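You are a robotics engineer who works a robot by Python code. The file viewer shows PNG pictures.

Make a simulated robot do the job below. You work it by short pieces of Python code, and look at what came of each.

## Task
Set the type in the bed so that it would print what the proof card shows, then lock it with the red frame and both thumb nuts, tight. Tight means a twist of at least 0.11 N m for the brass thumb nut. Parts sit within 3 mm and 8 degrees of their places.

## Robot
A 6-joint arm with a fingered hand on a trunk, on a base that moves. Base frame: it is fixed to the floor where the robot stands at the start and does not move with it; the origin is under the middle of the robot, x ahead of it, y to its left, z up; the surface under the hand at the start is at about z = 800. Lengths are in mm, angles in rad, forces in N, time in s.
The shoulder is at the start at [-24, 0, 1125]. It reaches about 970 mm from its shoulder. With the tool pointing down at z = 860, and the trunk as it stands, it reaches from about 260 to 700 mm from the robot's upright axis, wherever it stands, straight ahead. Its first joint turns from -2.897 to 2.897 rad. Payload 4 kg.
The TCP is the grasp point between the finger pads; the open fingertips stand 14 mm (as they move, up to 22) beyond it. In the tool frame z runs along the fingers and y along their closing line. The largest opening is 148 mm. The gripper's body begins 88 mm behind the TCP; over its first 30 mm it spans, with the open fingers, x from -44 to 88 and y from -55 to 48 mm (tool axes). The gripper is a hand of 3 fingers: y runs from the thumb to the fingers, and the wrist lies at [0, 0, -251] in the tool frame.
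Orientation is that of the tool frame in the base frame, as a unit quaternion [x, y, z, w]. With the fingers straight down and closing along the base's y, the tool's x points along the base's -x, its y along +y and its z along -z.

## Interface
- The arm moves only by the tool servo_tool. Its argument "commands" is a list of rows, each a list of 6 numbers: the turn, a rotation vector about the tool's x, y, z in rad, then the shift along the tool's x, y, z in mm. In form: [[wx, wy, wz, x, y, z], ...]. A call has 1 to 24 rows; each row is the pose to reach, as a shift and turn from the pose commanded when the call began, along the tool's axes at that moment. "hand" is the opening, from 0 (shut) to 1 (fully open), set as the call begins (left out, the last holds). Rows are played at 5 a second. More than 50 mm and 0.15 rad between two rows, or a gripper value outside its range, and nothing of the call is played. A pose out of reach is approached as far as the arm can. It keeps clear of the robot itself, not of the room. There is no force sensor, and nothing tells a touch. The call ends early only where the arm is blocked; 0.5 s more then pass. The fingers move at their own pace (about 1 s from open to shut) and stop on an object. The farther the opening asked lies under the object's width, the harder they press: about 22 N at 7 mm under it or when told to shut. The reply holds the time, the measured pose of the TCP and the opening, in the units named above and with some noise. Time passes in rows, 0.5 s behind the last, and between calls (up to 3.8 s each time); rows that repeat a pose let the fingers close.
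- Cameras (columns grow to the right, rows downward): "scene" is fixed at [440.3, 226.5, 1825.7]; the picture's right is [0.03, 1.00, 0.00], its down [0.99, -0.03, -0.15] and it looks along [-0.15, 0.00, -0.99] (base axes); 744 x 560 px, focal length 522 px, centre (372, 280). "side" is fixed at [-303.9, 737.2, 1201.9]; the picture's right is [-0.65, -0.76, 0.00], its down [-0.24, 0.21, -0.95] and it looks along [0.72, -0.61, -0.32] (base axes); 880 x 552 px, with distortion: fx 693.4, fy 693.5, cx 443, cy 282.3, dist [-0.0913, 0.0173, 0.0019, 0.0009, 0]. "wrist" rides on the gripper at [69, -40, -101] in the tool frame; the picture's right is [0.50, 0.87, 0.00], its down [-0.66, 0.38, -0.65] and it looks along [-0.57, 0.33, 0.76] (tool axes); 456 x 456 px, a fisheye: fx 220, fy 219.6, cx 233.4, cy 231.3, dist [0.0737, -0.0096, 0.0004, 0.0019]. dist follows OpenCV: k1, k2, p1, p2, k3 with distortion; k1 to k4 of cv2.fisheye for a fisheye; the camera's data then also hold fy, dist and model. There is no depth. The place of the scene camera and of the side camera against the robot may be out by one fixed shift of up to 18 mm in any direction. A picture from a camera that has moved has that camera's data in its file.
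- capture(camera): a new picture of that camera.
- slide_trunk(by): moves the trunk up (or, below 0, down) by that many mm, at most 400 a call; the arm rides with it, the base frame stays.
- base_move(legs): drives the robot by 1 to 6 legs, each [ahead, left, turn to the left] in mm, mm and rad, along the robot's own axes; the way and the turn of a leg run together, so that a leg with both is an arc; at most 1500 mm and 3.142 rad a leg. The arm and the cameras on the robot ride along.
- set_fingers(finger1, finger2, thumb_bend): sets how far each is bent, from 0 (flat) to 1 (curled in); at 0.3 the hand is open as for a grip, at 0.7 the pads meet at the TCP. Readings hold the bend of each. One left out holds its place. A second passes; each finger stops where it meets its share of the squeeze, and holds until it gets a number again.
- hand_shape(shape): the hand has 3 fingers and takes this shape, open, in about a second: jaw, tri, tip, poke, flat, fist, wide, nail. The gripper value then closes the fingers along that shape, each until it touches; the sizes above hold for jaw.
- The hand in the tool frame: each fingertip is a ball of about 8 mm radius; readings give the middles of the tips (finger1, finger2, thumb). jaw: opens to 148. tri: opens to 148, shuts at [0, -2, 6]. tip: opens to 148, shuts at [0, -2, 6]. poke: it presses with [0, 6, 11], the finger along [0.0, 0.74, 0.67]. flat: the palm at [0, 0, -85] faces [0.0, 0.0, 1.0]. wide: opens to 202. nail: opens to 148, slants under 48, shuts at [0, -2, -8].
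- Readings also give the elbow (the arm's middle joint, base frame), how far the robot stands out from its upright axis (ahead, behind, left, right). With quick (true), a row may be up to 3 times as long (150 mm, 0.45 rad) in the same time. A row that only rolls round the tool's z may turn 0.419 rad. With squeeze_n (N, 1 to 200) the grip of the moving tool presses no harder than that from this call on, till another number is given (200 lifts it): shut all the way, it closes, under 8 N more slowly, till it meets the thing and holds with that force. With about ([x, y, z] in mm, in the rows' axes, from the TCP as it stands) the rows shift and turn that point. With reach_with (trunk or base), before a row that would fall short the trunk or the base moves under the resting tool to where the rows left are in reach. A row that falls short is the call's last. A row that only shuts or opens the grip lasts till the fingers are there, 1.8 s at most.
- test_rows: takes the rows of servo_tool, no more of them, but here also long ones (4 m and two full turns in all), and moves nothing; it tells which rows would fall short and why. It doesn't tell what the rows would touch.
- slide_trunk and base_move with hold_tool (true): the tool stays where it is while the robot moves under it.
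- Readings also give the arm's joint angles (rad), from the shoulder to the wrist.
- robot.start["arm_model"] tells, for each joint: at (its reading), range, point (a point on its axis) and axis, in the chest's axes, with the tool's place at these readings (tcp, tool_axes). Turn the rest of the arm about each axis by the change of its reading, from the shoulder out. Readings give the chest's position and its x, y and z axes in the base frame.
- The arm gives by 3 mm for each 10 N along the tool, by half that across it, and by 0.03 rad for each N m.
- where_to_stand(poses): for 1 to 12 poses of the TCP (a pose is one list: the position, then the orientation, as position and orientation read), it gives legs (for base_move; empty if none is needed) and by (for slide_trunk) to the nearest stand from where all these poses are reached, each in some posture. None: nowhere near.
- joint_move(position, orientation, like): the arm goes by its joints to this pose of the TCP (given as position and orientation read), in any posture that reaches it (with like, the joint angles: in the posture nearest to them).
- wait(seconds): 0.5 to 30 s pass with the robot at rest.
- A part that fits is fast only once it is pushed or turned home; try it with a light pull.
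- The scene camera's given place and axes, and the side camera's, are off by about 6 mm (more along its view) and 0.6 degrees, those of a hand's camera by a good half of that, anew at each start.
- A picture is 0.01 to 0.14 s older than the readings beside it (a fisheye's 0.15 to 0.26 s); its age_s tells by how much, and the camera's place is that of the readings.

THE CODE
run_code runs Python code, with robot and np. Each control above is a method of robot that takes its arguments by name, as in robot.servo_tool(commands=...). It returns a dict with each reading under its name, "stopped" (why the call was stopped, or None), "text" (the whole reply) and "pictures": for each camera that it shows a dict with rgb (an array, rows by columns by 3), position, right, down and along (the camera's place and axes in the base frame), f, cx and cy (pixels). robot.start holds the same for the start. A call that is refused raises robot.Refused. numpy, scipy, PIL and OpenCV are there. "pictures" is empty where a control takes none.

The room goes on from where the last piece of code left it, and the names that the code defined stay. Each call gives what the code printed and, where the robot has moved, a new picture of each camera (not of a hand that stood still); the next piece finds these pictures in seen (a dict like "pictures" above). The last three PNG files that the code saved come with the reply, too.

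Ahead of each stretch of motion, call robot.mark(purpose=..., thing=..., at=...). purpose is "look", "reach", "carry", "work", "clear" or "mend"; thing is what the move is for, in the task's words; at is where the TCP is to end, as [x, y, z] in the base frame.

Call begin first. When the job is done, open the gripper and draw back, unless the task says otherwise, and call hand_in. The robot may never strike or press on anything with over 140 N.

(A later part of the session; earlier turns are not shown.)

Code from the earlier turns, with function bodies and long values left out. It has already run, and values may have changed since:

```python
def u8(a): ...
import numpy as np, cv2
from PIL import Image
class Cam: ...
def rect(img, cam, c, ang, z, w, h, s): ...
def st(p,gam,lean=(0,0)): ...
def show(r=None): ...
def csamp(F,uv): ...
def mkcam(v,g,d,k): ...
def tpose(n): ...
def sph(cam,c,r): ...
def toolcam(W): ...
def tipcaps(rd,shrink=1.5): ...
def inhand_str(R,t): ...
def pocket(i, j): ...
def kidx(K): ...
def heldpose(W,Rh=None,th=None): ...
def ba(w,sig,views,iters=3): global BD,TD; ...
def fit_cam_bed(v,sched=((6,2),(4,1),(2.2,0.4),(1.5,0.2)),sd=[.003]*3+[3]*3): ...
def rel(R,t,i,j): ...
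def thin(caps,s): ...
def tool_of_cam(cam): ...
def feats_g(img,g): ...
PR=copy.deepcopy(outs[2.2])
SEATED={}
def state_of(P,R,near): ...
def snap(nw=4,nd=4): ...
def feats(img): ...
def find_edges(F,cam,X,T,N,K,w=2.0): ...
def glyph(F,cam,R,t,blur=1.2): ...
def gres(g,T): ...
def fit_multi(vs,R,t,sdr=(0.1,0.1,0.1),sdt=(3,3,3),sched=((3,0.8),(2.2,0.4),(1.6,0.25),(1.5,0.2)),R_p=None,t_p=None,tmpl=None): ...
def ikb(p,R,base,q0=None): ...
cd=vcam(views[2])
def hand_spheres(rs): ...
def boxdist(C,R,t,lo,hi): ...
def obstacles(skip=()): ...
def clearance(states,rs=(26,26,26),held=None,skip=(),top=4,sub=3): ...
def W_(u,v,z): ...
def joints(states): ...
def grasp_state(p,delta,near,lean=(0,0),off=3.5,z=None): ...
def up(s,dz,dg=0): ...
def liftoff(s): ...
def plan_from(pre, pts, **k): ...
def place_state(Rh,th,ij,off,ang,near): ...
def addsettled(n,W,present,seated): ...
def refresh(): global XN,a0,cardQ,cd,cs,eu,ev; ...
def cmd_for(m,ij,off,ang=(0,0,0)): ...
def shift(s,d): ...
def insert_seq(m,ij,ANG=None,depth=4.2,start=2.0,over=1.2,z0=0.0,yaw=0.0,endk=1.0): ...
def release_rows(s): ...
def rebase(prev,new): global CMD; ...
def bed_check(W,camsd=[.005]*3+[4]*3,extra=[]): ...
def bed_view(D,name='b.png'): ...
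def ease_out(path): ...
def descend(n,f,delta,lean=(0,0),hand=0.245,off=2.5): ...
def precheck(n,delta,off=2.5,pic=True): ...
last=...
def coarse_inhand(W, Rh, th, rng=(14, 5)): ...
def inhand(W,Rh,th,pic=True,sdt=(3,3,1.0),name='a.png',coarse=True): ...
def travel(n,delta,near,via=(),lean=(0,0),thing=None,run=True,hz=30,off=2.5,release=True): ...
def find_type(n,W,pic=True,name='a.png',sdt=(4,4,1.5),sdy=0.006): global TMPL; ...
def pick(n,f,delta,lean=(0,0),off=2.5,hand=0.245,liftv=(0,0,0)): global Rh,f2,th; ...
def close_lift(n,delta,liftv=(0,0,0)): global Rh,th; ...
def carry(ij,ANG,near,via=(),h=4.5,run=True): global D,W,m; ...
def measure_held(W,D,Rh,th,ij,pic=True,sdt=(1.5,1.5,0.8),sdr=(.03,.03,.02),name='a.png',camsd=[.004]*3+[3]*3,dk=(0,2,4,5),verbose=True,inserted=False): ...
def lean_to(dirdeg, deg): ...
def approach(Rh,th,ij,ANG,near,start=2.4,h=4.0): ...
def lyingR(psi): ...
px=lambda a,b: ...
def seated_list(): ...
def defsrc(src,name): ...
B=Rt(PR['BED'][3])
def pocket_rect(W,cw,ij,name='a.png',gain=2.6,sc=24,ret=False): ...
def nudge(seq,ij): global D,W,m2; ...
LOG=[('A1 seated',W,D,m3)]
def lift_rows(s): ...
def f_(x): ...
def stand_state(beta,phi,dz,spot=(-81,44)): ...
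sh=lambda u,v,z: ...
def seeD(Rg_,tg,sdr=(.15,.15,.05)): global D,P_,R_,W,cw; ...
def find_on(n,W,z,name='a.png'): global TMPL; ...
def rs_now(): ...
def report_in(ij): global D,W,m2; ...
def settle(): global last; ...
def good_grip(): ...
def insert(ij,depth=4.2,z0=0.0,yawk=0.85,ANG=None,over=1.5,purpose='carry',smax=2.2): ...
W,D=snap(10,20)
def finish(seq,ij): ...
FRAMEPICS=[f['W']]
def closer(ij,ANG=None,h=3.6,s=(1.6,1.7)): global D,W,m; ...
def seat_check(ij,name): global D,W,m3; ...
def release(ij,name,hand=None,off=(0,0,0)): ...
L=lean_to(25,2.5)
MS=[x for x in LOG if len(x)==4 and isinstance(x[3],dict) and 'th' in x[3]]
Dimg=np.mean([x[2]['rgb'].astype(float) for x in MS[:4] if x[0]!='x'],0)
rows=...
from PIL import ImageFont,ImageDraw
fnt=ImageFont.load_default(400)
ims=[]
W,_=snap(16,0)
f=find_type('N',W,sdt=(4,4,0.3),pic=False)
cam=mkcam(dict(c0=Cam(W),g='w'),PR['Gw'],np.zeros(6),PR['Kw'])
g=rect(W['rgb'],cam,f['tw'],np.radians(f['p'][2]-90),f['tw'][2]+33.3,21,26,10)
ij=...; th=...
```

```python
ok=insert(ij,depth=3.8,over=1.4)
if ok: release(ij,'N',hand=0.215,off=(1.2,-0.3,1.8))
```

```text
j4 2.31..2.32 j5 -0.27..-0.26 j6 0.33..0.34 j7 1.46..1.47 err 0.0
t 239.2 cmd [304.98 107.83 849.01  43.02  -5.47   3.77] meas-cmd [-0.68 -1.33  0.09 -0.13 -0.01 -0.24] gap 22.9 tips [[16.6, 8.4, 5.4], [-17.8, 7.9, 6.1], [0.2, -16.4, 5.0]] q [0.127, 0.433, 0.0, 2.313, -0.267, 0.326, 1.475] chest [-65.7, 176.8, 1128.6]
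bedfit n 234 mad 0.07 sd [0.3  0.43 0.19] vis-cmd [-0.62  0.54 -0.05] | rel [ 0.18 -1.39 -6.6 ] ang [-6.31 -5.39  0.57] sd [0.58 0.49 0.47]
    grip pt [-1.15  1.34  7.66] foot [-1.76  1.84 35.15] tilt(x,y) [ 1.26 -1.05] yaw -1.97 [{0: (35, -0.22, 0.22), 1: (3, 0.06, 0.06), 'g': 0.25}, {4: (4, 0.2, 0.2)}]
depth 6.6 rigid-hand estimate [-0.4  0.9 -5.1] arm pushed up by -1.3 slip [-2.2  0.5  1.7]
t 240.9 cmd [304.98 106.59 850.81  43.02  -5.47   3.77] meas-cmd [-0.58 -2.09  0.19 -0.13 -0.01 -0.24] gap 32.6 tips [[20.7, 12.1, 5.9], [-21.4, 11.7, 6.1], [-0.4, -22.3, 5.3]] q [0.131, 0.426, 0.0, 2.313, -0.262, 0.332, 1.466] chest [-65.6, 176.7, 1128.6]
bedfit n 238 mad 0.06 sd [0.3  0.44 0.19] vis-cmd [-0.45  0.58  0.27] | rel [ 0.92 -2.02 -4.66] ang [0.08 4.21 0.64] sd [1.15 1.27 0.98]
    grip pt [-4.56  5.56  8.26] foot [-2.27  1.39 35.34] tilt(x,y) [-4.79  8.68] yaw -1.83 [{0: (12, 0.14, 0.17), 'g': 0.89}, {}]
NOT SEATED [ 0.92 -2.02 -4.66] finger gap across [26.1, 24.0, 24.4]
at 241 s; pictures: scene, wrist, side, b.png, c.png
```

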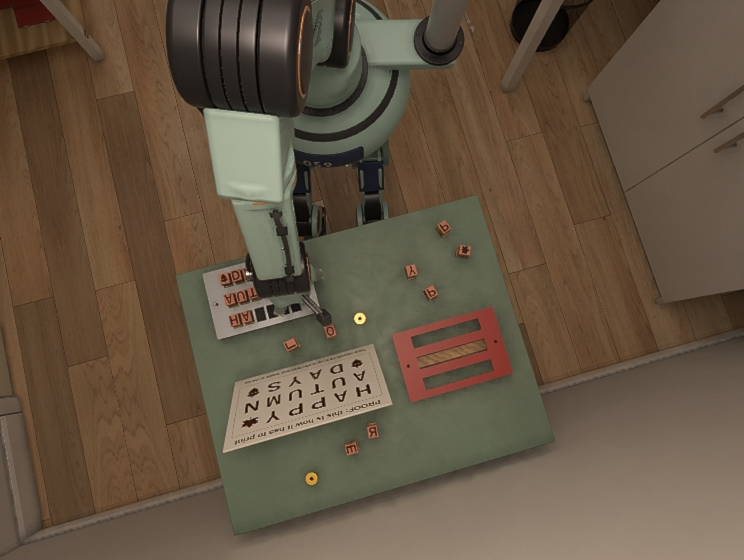

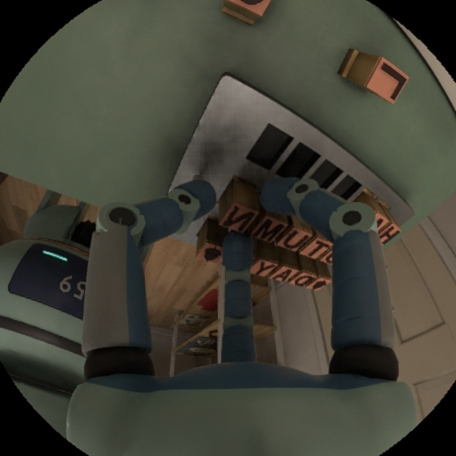

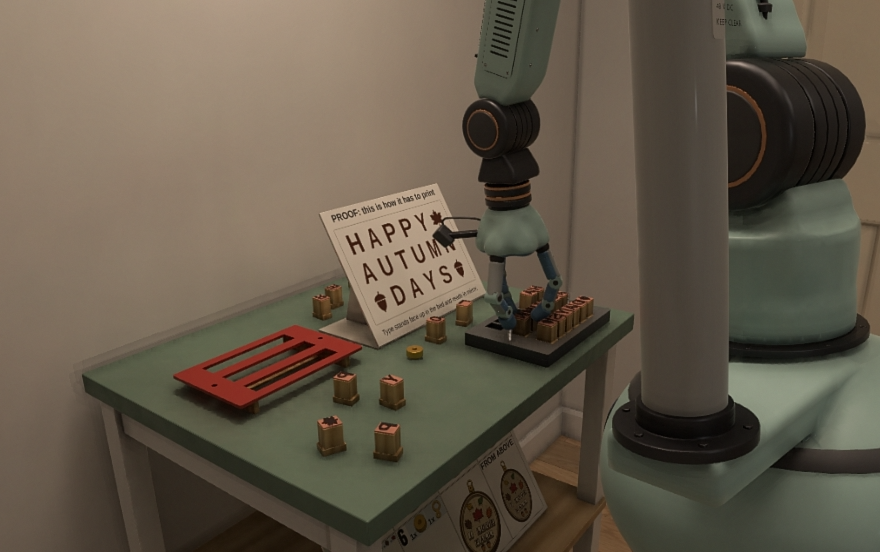

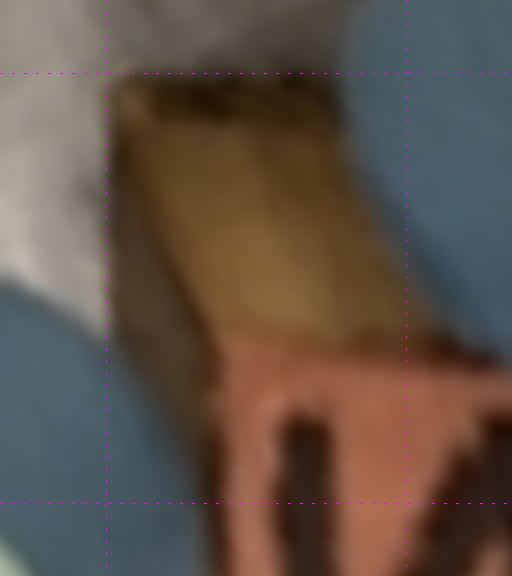

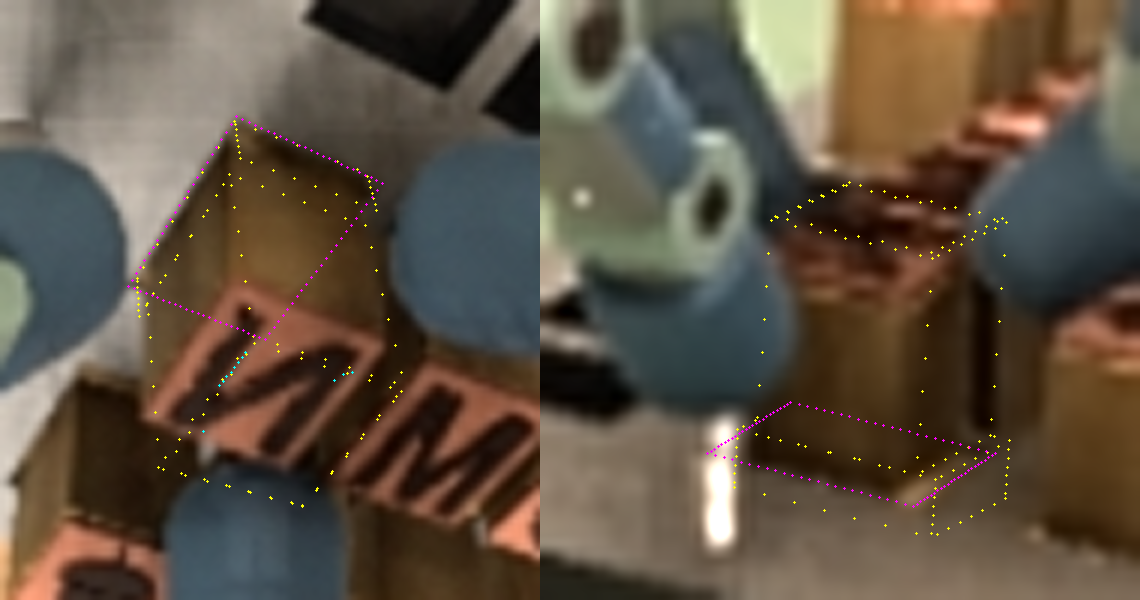

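```python
def seat_check(ij,name):
    global W,D,m3
    settle(); show(); W,D=snap(5,8); cw=bed_check(W); P_,R_=tool_of_cam(cw); m3=measure_held(W,D,R_.T@B,R_.T@(pocket(*ij)-[0,0,7.4]-P_),ij,inserted=True,name='c.png',dk=(4,5))
    ok=m3['e'][2]<-6.3 and m3['o'][0]['rep']['g']<0.45; print('seated' if ok else 'NOT SEATED',m3['e'],'finger gap across',[round(float(np.linalg.norm(np.array(last['fingertips'][a])-last['fingertips'][b])-16),1) for a,b in((0,1),(1,2),(0,2))])
    if ok: SEATED[ij]=name
    return ok
cw=bed_check(W); P_,R_=tool_of_cam(cw); m3=measure_held(W,D,R_.T@B,R_.T@(pocket(*ij)-[0,0,7.4]-P_),ij,inserted=True,name='c.png',dk=(4,5))
if m3['e'][2]<-6.3:
    SEATED[ij]='N'; THING='type P'; GRIP=29.3; L=(0,0)
    f=travel('P1',30,57,lean=L,hz=29)
```

```text
bed n 246 0.06 vis-FK [-0.88  1.01  0.46] [-0.04  0.24 -0.17] vis-cmd [-0.41  0.6   0.3  -0.34 -0.03  0.06]
bedfit n 238 mad 0.06 sd [0.3  0.44 0.19] vis-cmd [-0.45  0.58  0.27] | rel [-1.02 -0.72 -8.39] ang [-0.86  2.31  1.01] sd [0.53 0.45 0.38]
    grip pt [-2.58  2.39 11.54] foot [-0.7  -0.86 38.78] tilt(x,y) [-3.91  6.76] yaw -2.29 [{0: (43, -0.31, 0.31), 1: (1, -0.07, 0.07), 'g': 0.28}, {4: (3, -0.05, 0.05)}]
P1 gamma 57 13 [('(1, 5)', (19.0, 0.0, 19)), ('P1', (19.1, 11.0, 0)), ('(1, 4)', (19.3, 0.0, 19)), ('(2, 5)', (20.2, 0.0, 19))] j4 2.15..2.35 j5 -0.25..-0.02 j6 0.36..0.45 j7 1.20..1.75 err 0.0 | grasp [('Y1', (4.1, 1.0, 23)), ('frame', (19.3, 1.0, 5)), ('leaf', (46.5, 1.0, 45))]
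t 243.7 cmd [322.42 373.82 864.82  56.84   0.     0.  ] meas-cmd [-1.02 -1.62  1.28 -0.35  0.    0.  ] gap 31.2 tips [[20.7, 12.1, 5.9], [-21.4, 11.7, 6.1], [0.2, -24.3, 5.5]] q [-0.503, 0.461, 0.0, 2.155, -0.161, 0.414, 1.754] chest [-65.6, 176.9, 1128.6]
P1 found vs map [ 0.44 -0.33 -0.32] -0.11 {0: (37, -0.7, 0.7), 1: (43, 0.11, 0.14), 2: (52, 0.25, 0.3), 4: (56, 0.03, 0.29), 5: (10, -0.33, 0.33)} | vis tool-cmd [0.13 0.17 1.92]
at 244 s; pictures: scene, wrist, side, c.png, a.png, b.png
```

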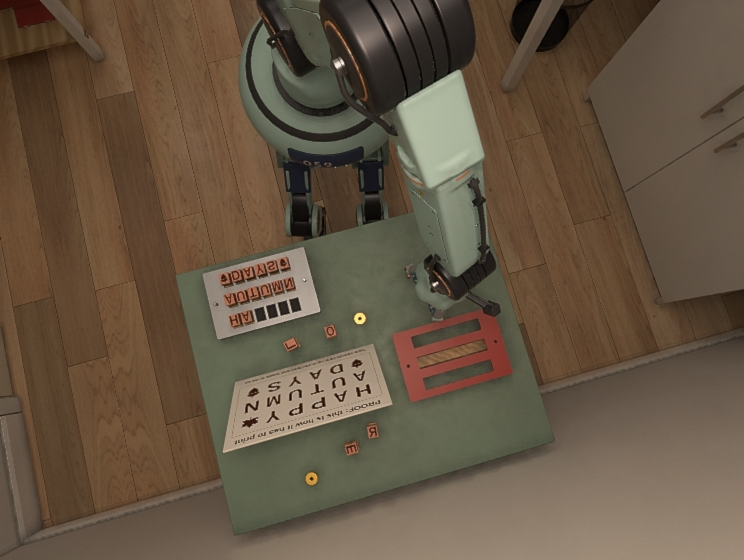

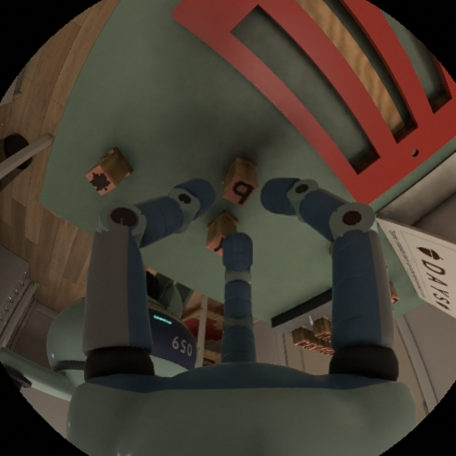

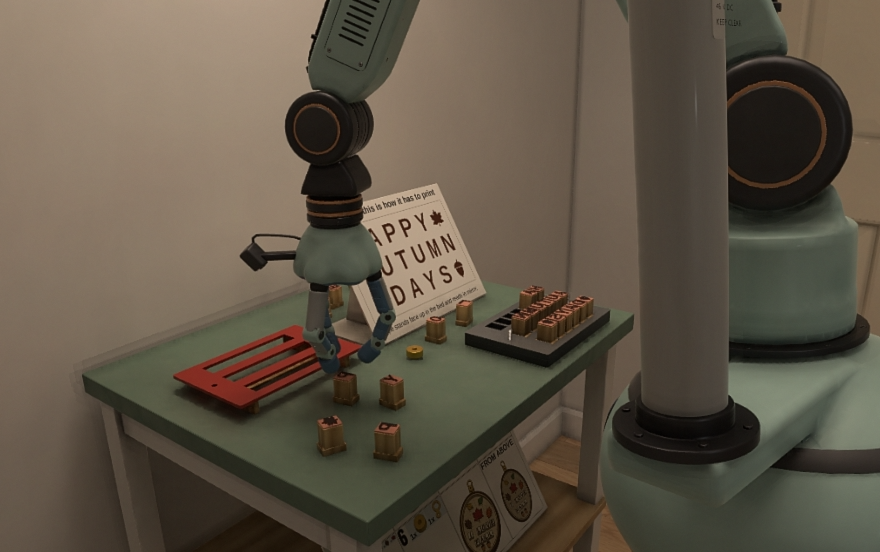

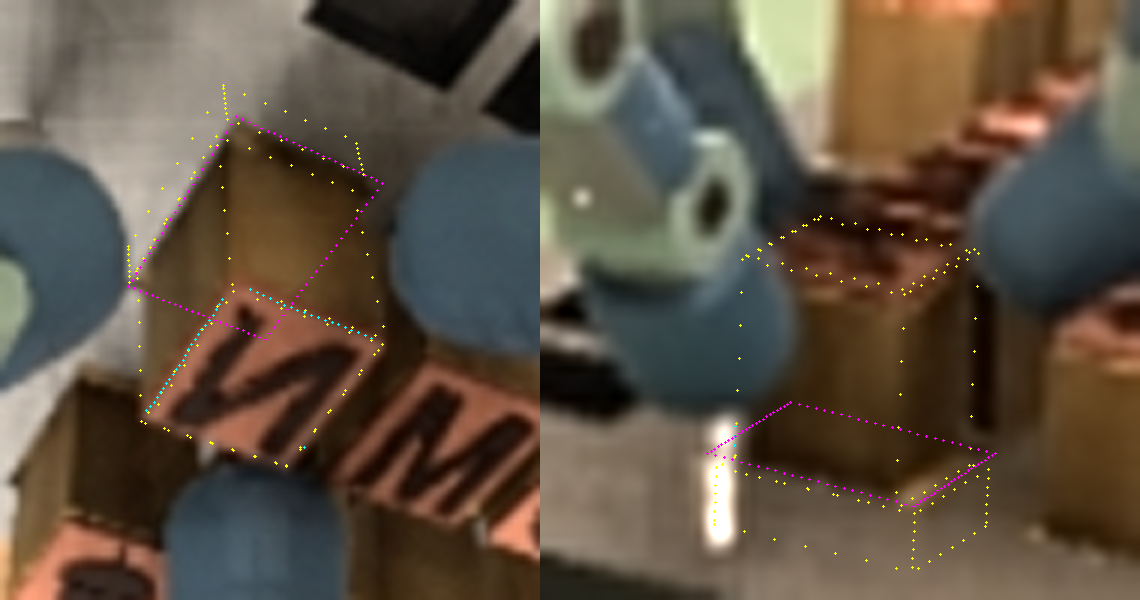

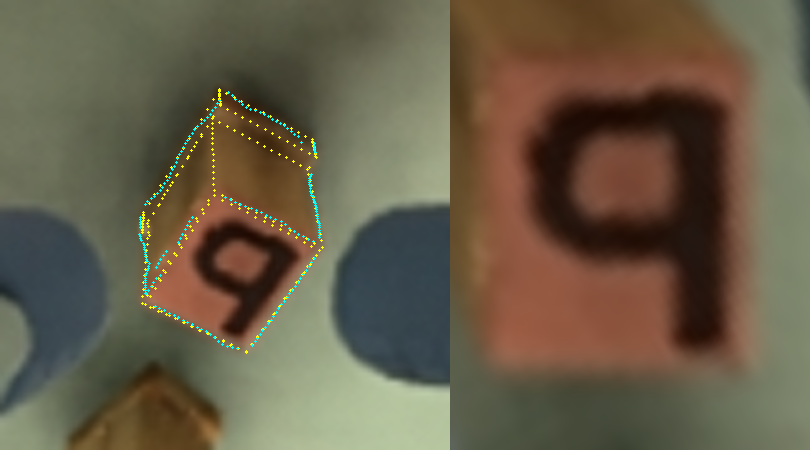

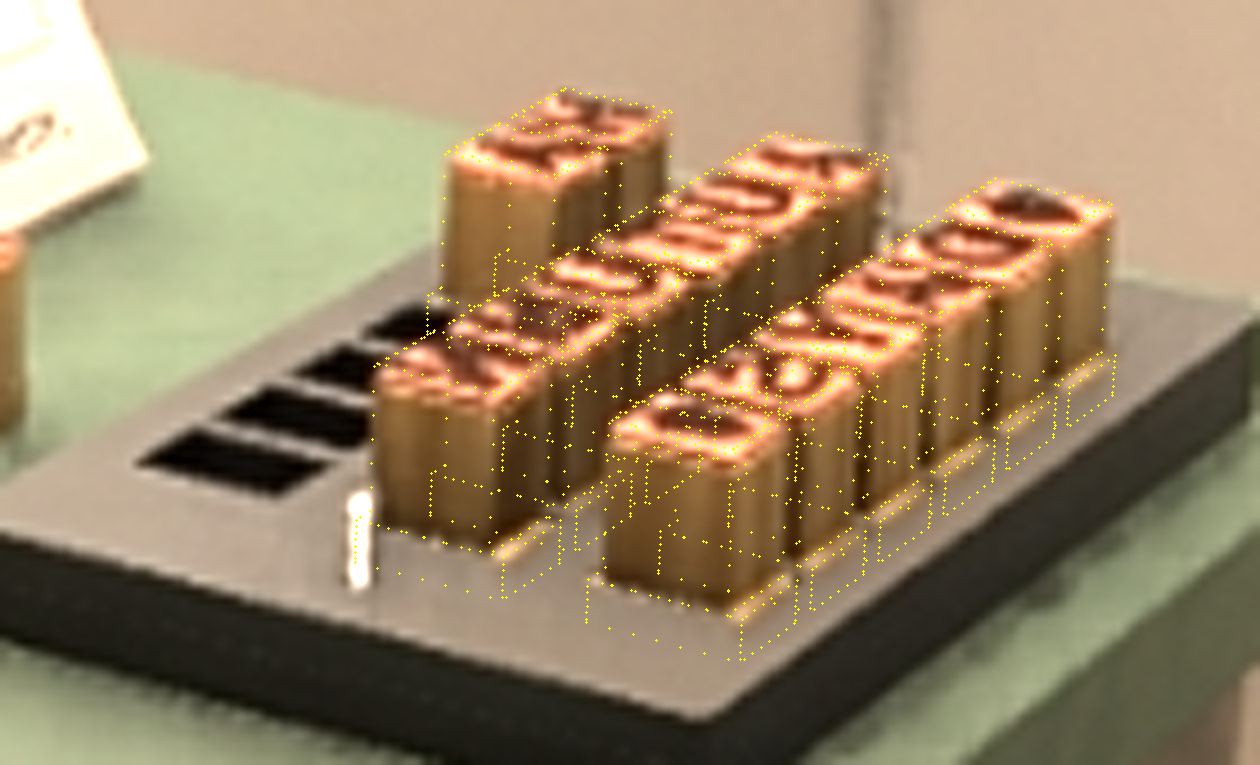

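```python
FRAMEPICS.append(f['W'])
defsrc(open('gen_measure_held.py').read().replace("w7=12 if ij[0]!=1 else 5,","w7=5,"),'measure_held')
if pick('P1',f,30,lean=L,hand=0.24) and good_grip():
    th=th-[0,0,0.8]; ij=(0,2); ANG=[-4,-5.8,0]; carry(ij,ANG,44,via=[st(W_(-200,385,897),52)],h=4.6)
```

```text
descend clearance [('Y1', (3.2, 4.0, 24)), ('frame', (17.9, 4.0, 5)), ('table', (19.4, 4.0, 0))]
P1 found vs map [ 2.32  0.34 -0.36] -0.1 {0: (43, -0.33, 0.35), 1: (43, 0.02, 0.09), 2: (52, 0.49, 0.71), 4: (30, -0.01, 0.26), 5: (9, 0.05, 0.05)} | vis tool-cmd [0.21 1.44 1.15]
grip pt [1.38 3.78 7.4 ] foot [ 1.36  3.77 34.9 ] tilt(x,y) [0.03 0.02] yaw 0.28 | miss [ 1.8  -0.59  0.41 -0.28]
t 246.4 cmd [323.81 372.96 874.25  56.96   0.     0.  ] meas-cmd [ 0.29  0.64  0.95  0.    0.03 -0.11] gap 17.7 tips [[16.2, 7.5, 6.2], [-17.3, 7.4, 5.8], [0.2, -14.4, 4.2]] q [-0.504, 0.44, 0.0, 2.149, -0.152, 0.44, 1.737] chest [-65.6, 176.9, 1128.6]
offset 3.0 hand 0.054
coarse 0.93 (6, 5, array([-1.5,  0. ,  0. ]))
in hand grip pt [0.07 1.52 6.19] foot [ 0.21  1.07 33.69] tilt(x,y) [-0.29  0.94] yaw -1.36 {0: (18, -0.29, 0.29), 1: (40, -0.08, 0.43), 2: (43, 0.01, 0.12), 'g': 0.24} [0.29, 0.29, 0.39]
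grip ok 1.0 [0.1 1.5 4.4]
13 [('(0, 1)', (1.8, 11.3, 0)), ('(1, 2)', (6.0, 12.0, 20)), ('(1, 1)', (7.4, 12.0, 20)), ('(1, 3)', (13.3, 8.3, 64))] j4 2.14..2.26 j5 -0.27..-0.10 j6 0.42..0.49 j7 1.33..1.71 err 0.0 | inserted [('(1, 2)', (1.4, 0.0, 22)), ('(0, 1)', (1.8, 0.0, 19)), ('(1, 1)', (2.7, 0.0, 22))] open [('(1, 2)', (-0.7, 0.0, 21)), ('(1, 1)', (0.3, 0.0, 21))]
t 249.7 cmd [356.26  50.92 857.99  42.73  -7.58   2.54] meas-cmd [ 0.44 -1.02  1.11  0.04  0.16 -0.14] gap 17.8 tips [[15.9, 9.4, 5.9], [-15.9, 9.1, 6.1], [-0.1, -13.3, 5.0]] q [0.23, 0.478, 0.0, 2.138, -0.26, 0.419, 1.358] chest [-65.6, 176.8, 1128.6]
bedfit n 263 mad 0.07 sd [0.18 0.21 0.12] vis-cmd [-0.02  0.77  0.73] | rel [ 0.93 -2.06  5.09] ang [-4.22 -5.37 -1.48] sd [0.12 0.15 0.3 ]
    grip pt [0.4  2.19 5.67] foot [ 0.28  1.55 33.16] tilt(x,y) [0.24 1.35] yaw 0.03 [{0: (20, -0.27, 0.27), 2: (1, 0.14, 0.14), 6: (2, 0.13, 0.13), 7: (38, 0.01, 0.07), 'g': 0.23}, {4: (4, -0.02, 0.02), 5: (3, 0.02, 0.02), 7: (1, -0.06, 0.06)}]
at 250 s; pictures: scene, wrist, side, b.png, a.png
```

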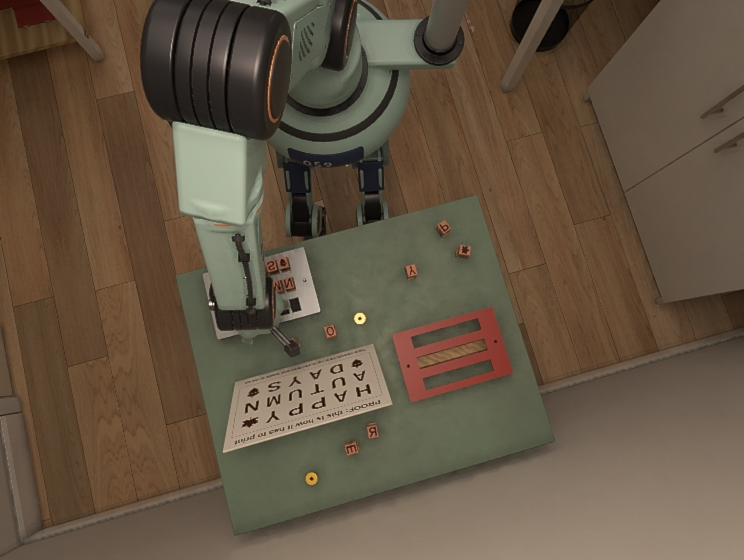

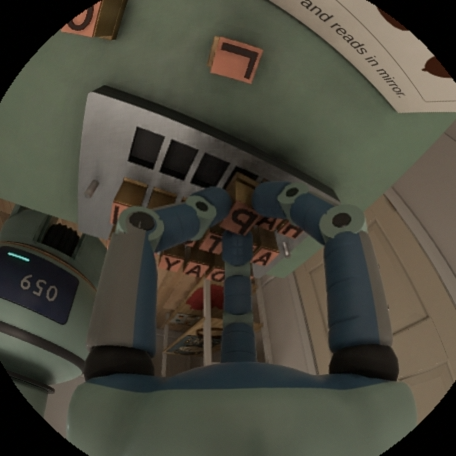

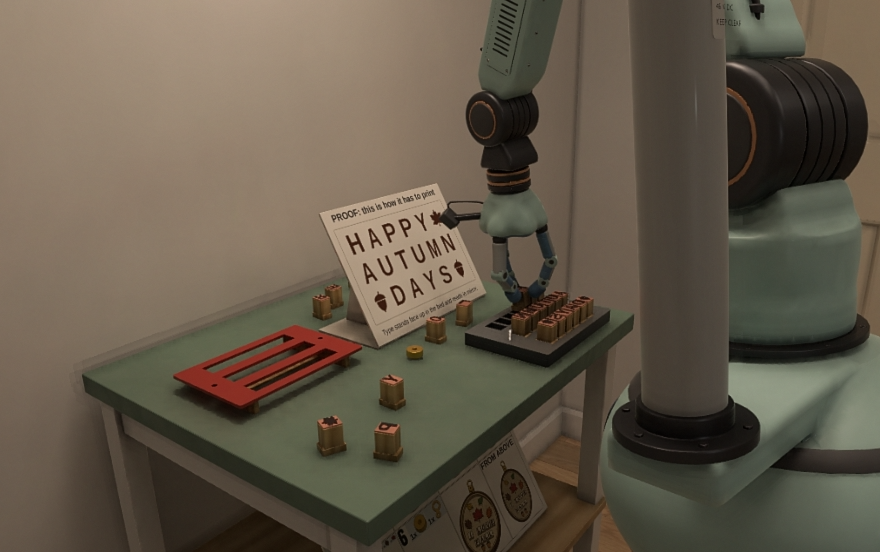

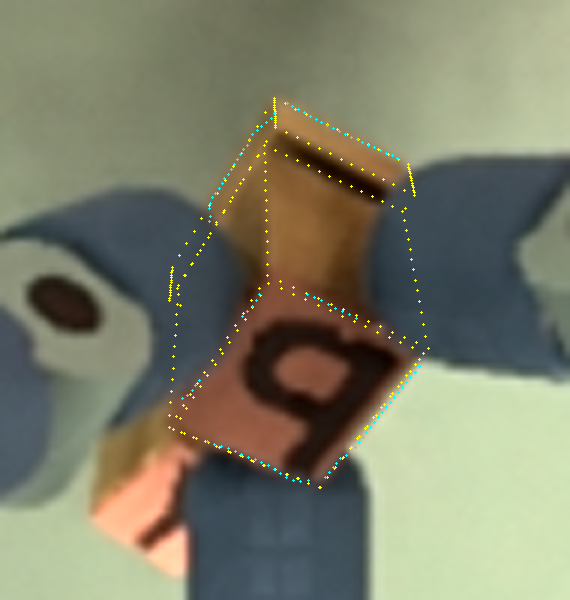

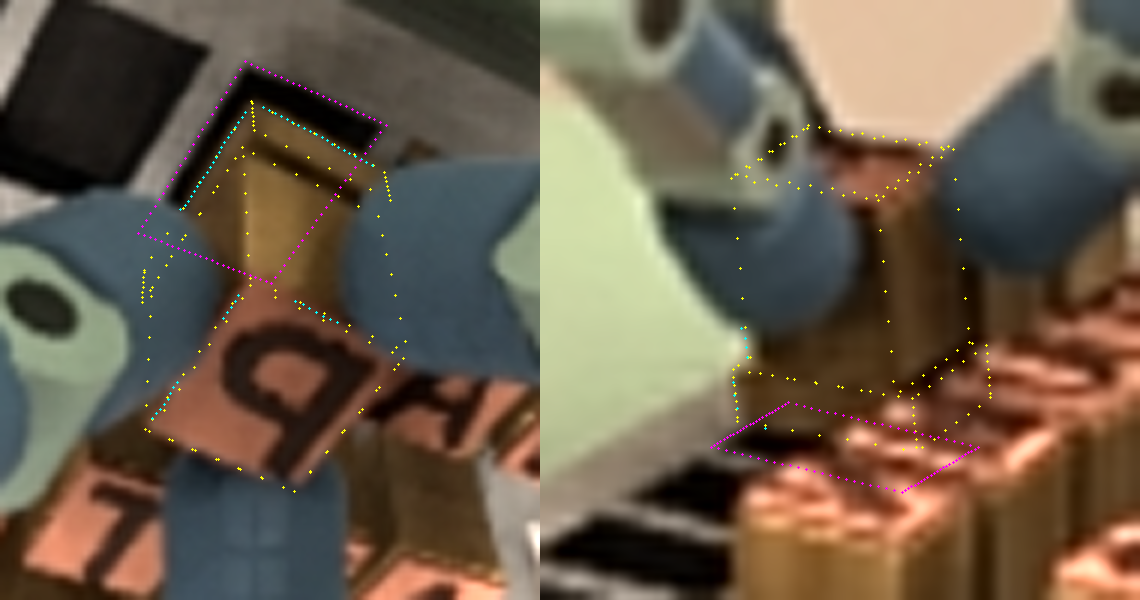

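```python
ok=insert(ij,depth=4.0,over=1.4)
if ok: release(ij,'P',off=(0.8,-0.2,1.0))
```

```text
j4 2.13..2.14 j5 -0.28..-0.28 j6 0.40..0.41 j7 1.36..1.37 err 0.0
t 252.1 cmd [358.06  52.49 848.9   43.99  -7.61   2.44] meas-cmd [-0.86 -1.09  0.7  -0.18  0.19 -0.34] gap 17.6 tips [[15.9, 9.4, 5.9], [-15.9, 9.1, 6.1], [-0.1, -13.3, 5.0]] q [0.227, 0.501, 0.0, 2.136, -0.276, 0.396, 1.36] chest [-65.5, 176.9, 1128.6]
bedfit n 229 mad 0.12 sd [0.16 0.2  0.13] vis-cmd [-0.98 -0.12  0.05] | rel [-0.57 -0.66 -5.13] ang [-3.15 -2.84 -0.69] sd [0.56 0.47 0.43]
    grip pt [0.25 2.33 6.02] foot [ 0.56  0.59 33.47] tilt(x,y) [-0.65  3.63] yaw 0.09 [{0: (24, -0.41, 0.41), 1: (1, 0.18, 0.18), 'g': 0.2}, {4: (4, 0.03, 0.07)}]
depth 5.1 rigid-hand estimate [ 0.3 -0.9 -4.7] arm pushed up by -0.7 slip [ 0.3 -1.   0.3]
t 253.4 cmd [358.06  51.67 849.9   43.99  -7.61   2.44] meas-cmd [-1.46 -2.17  0.9  -0.3   0.18 -0.22] gap 34.2 tips [[22.1, 12.2, 6.1], [-22.6, 11.7, 6.1], [-0.4, -23.0, 4.5]] q [0.229, 0.499, 0.0, 2.135, -0.274, 0.4, 1.356] chest [-65.6, 176.8, 1128.6]
bed n 230 0.1 vis-FK [1.48 0.35 0.52] [ 0.06 -0.07 -0.1 ] vis-cmd [-0.92 -0.17  0.44 -0.42  0.22 -0.31]
bedfit n 221 mad 0.10 sd [0.2  0.24 0.18] vis-cmd [-0.93 -0.17  0.41] | rel [-0.41  0.81 -7.91] ang [0.92 0.7  0.37] sd [0.85 1.02 0.86]
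    grip pt [ 0.22  2.83 10.21] foot [ 2.48 -0.7  37.38] tilt(x,y) [-4.72  7.37] yaw -0.52 [{0: (43, -0.4, 0.4), 1: (2, 0.31, 0.31), 'g': 0.16}, {}]
seated [-0.41  0.81 -7.91] finger gap across [28.7, 25.2, 25.8]
at 253 s; pictures: scene, wrist, side, b.png, c.png
```

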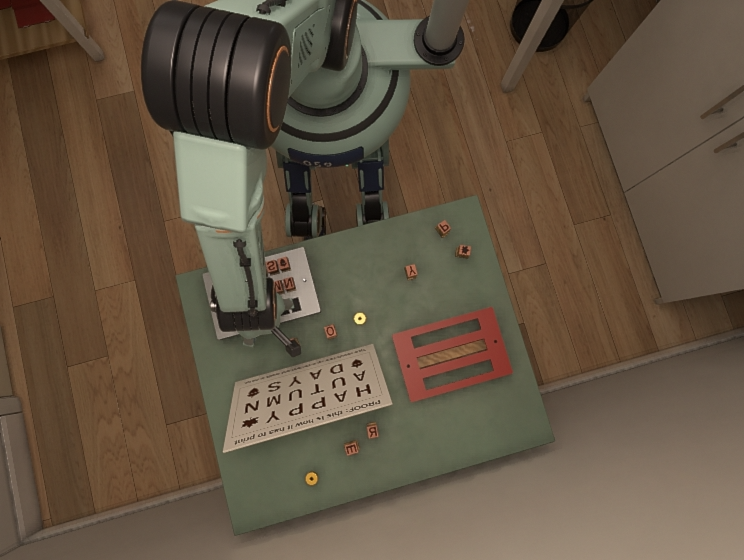

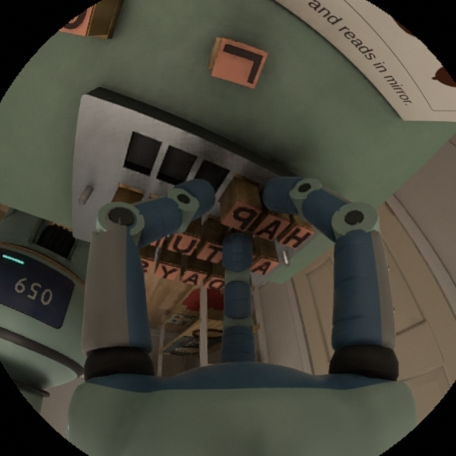

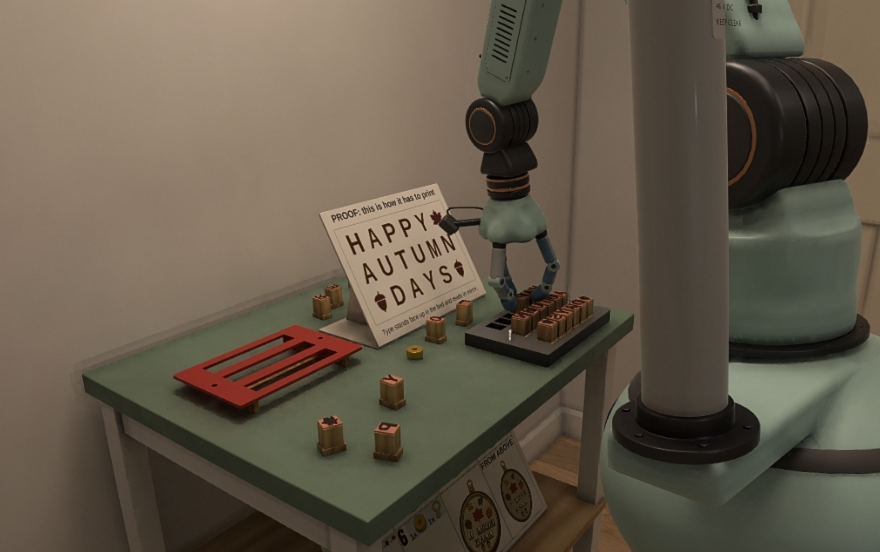

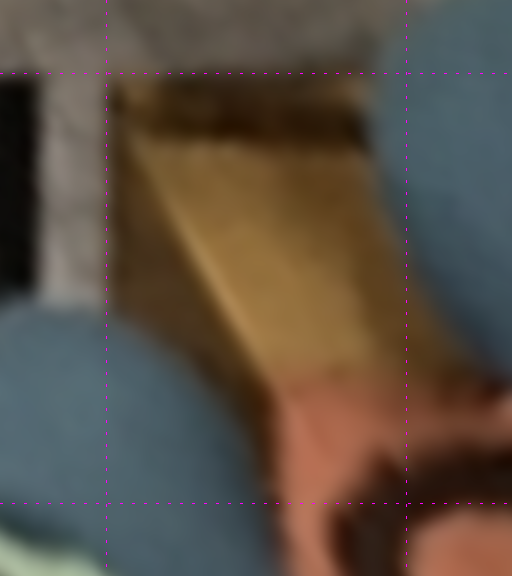

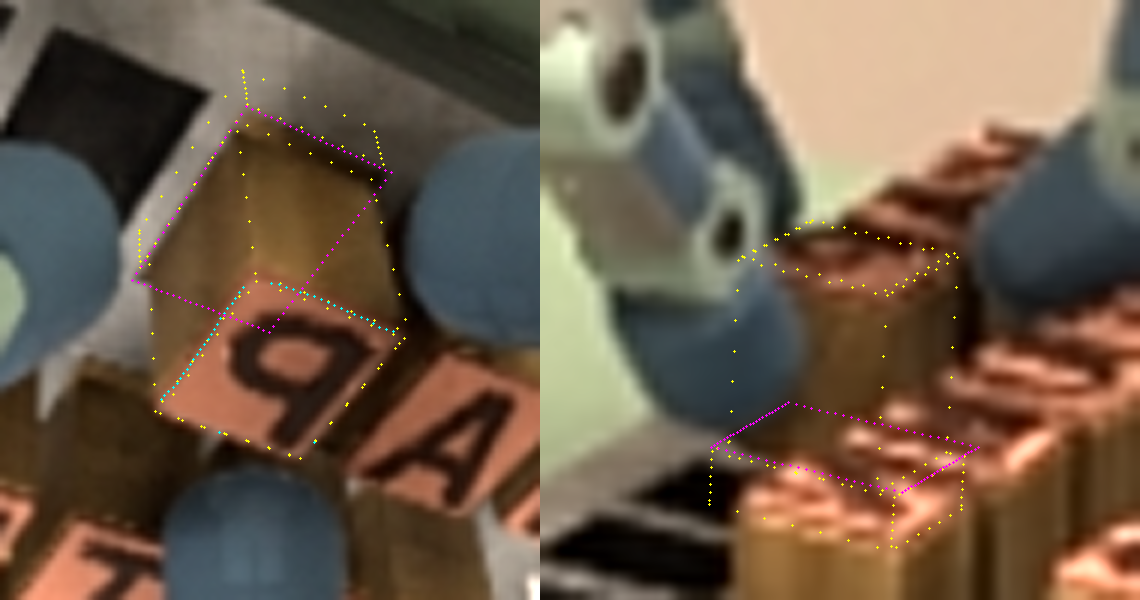

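```python
L=lean_to(40,1.5); travel('P2',30,64,lean=L,hz=29,run=False)
f=travel('P2',30,64,lean=L,hz=29)
```

```text
P2 gamma 64 16 [('(0, 2)', (18.0, 0.0, 0)), ('(0, 1)', (18.5, 0.0, 0)), ('P2', (18.6, 14.0, 0)), ('(1, 2)', (18.9, 0.0, 19))] j4 2.13..2.46 j5 -0.31..-0.00 j6 0.30..0.47 j7 1.06..2.06 err 0.0 | grasp [('leaf', (15.5, 1.0, 5)), ('Y1', (63.1, 1.0, 7)), ('frame', (118.5, 1.0, 11))]
P2 gamma 64 16 [('(0, 2)', (18.0, 0.0, 0)), ('(0, 1)', (18.5, 0.0, 0)), ('P2', (18.6, 14.0, 0)), ('(1, 2)', (18.9, 0.0, 19))] j4 2.13..2.46 j5 -0.31..-0.00 j6 0.30..0.47 j7 1.06..2.06 err 0.0 | grasp [('leaf', (15.5, 1.0, 5)), ('Y1', (63.1, 1.0, 7)), ('frame', (118.5, 1.0, 11))]
t 257.0 cmd [196.35 404.05 864.82  63.58  -0.96   1.15] meas-cmd [-0.75  0.35 -0.32 -0.33 -0.07 -0.5 ] gap 34.2 tips [[22.1, 12.2, 6.1], [-20.8, 12.3, 5.7], [-0.4, -23.0, 4.5]] q [-0.784, 0.386, 0.0, 2.405, -0.342, 0.297, 2.094] chest [-65.6, 176.7, 1128.6]
P2 found vs map [ 1.4   0.86 -0.15] -0.03 {0: (19, -0.19, 0.19), 1: (39, 0.02, 0.06), 2: (52, 0.42, 0.47), 4: (56, 0.11, 0.24), 5: (10, -0.13, 0.16)} | vis tool-cmd [ 0.18  3.49 -0.05]
at 257 s; pictures: scene, wrist, side, a.png, b.png
```

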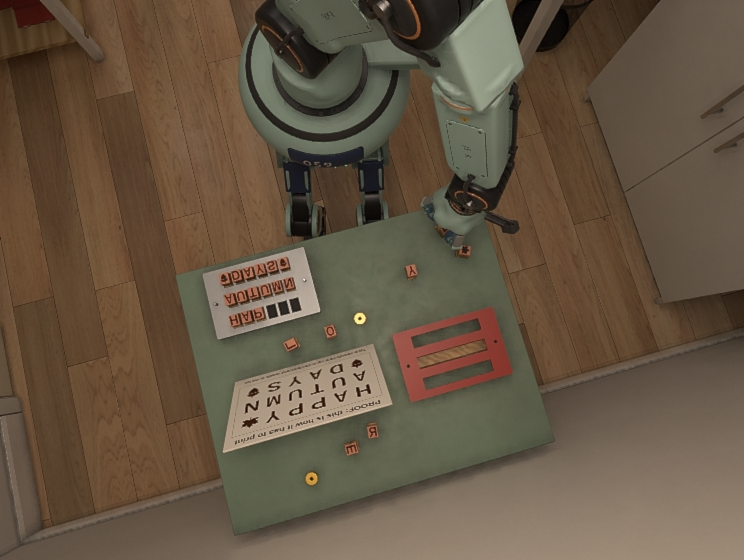

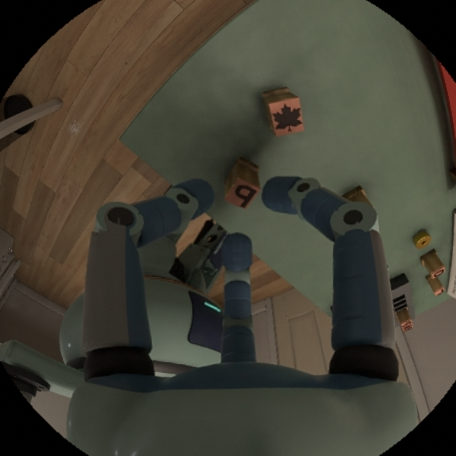

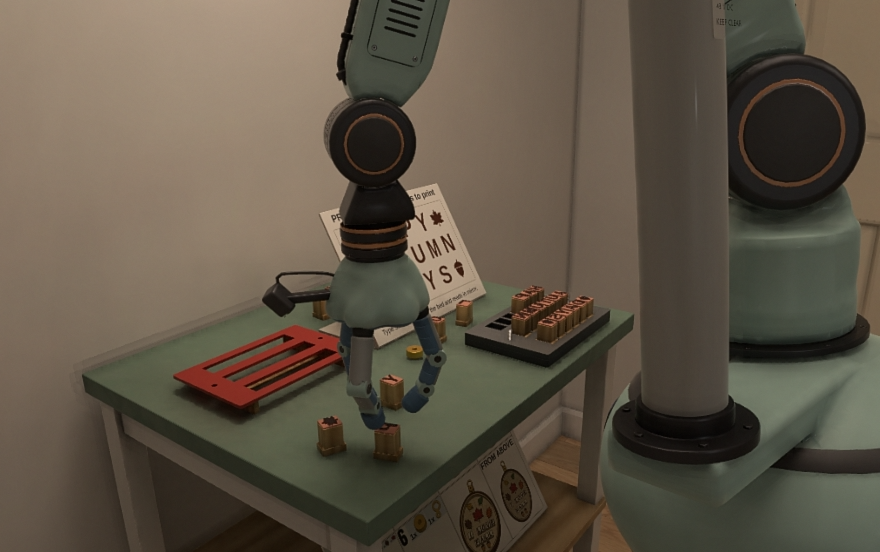

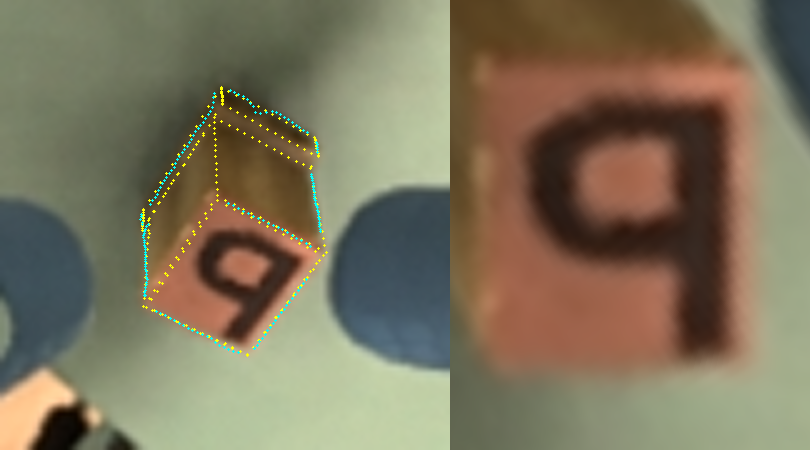

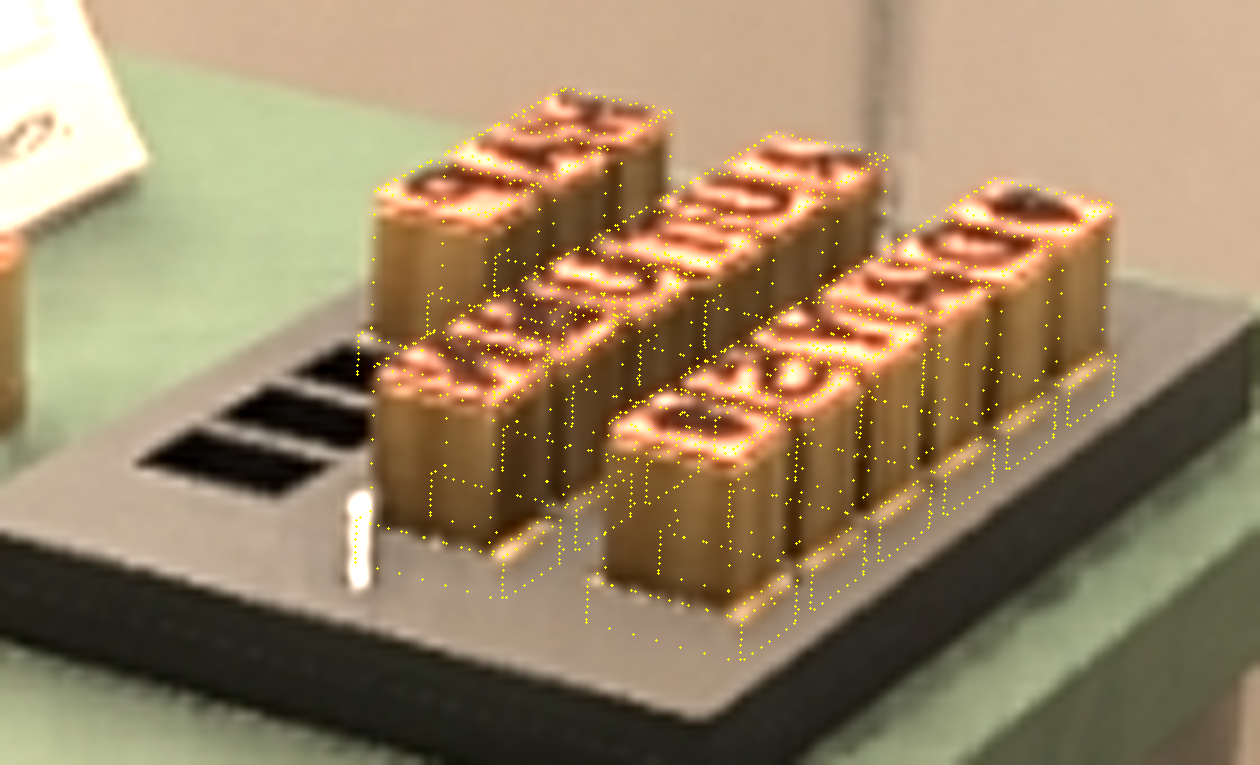

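```python
import inspect
if pick('P2',f,30,lean=L) and good_grip():
    th=th-[0,0,0.8]; ij=(0,3); ANG=[-4,-5.8,0]
    carry(ij,ANG,44,via=[st(W_(-200,340,897),54)],h=4.6)
```

```text
descend clearance [('leaf', (17.7, 4.0, 5)), ('table', (20.8, 4.0, 0)), ('Y1', (60.4, 4.0, 7))]
P2 found vs map [ 0.58 -0.88  0.05] -0.32 {0: (40, -0.31, 0.31), 1: (43, -0.16, 0.3), 2: (49, 0.52, 0.65), 4: (44, -0.17, 0.18), 5: (10, 0.02, 0.19)} | vis tool-cmd [-1.51  1.18 -0.51]
grip pt [1.07 2.4  7.29] foot [ 1.65  2.21 34.79] tilt(x,y) [-1.19  0.4 ] yaw 0.17 | miss [ 0.88  0.58  0.51 -0.17]
t 260.0 cmd [198.1  401.77 876.27  63.62  -0.96   1.15] meas-cmd [-0.7   0.43  0.13 -0.16  0.02  0.  ] gap 20.4 tips [[12.0, 6.3, 3.6], [-13.8, 7.9, 4.7], [-0.5, -17.3, 5.2]] q [-0.771, 0.351, 0.0, 2.405, -0.284, 0.33, 2.025] chest [-65.6, 176.8, 1128.6]
offset 2.4 hand 0.062
coarse 0.71 (-12, -5, array([-2.5, -4.5,  0. ]))
in hand grip pt [-5.2  -0.04  7.17] foot [-6.62  2.53 34.51] tilt(x,y) [ 2.97 -5.36] yaw 27.17 {0: (31, 0.24, 0.28), 1: (25, 0.41, 0.41), 2: (23, 0.03, 0.1), 'g': 0.27} [0.5, 0.41, 0.67]
GRIP DOUBTFUL 6.1 [-5.1 -0.2  5.4]
at 260 s; pictures: scene, wrist, side, a.png, b.png
```

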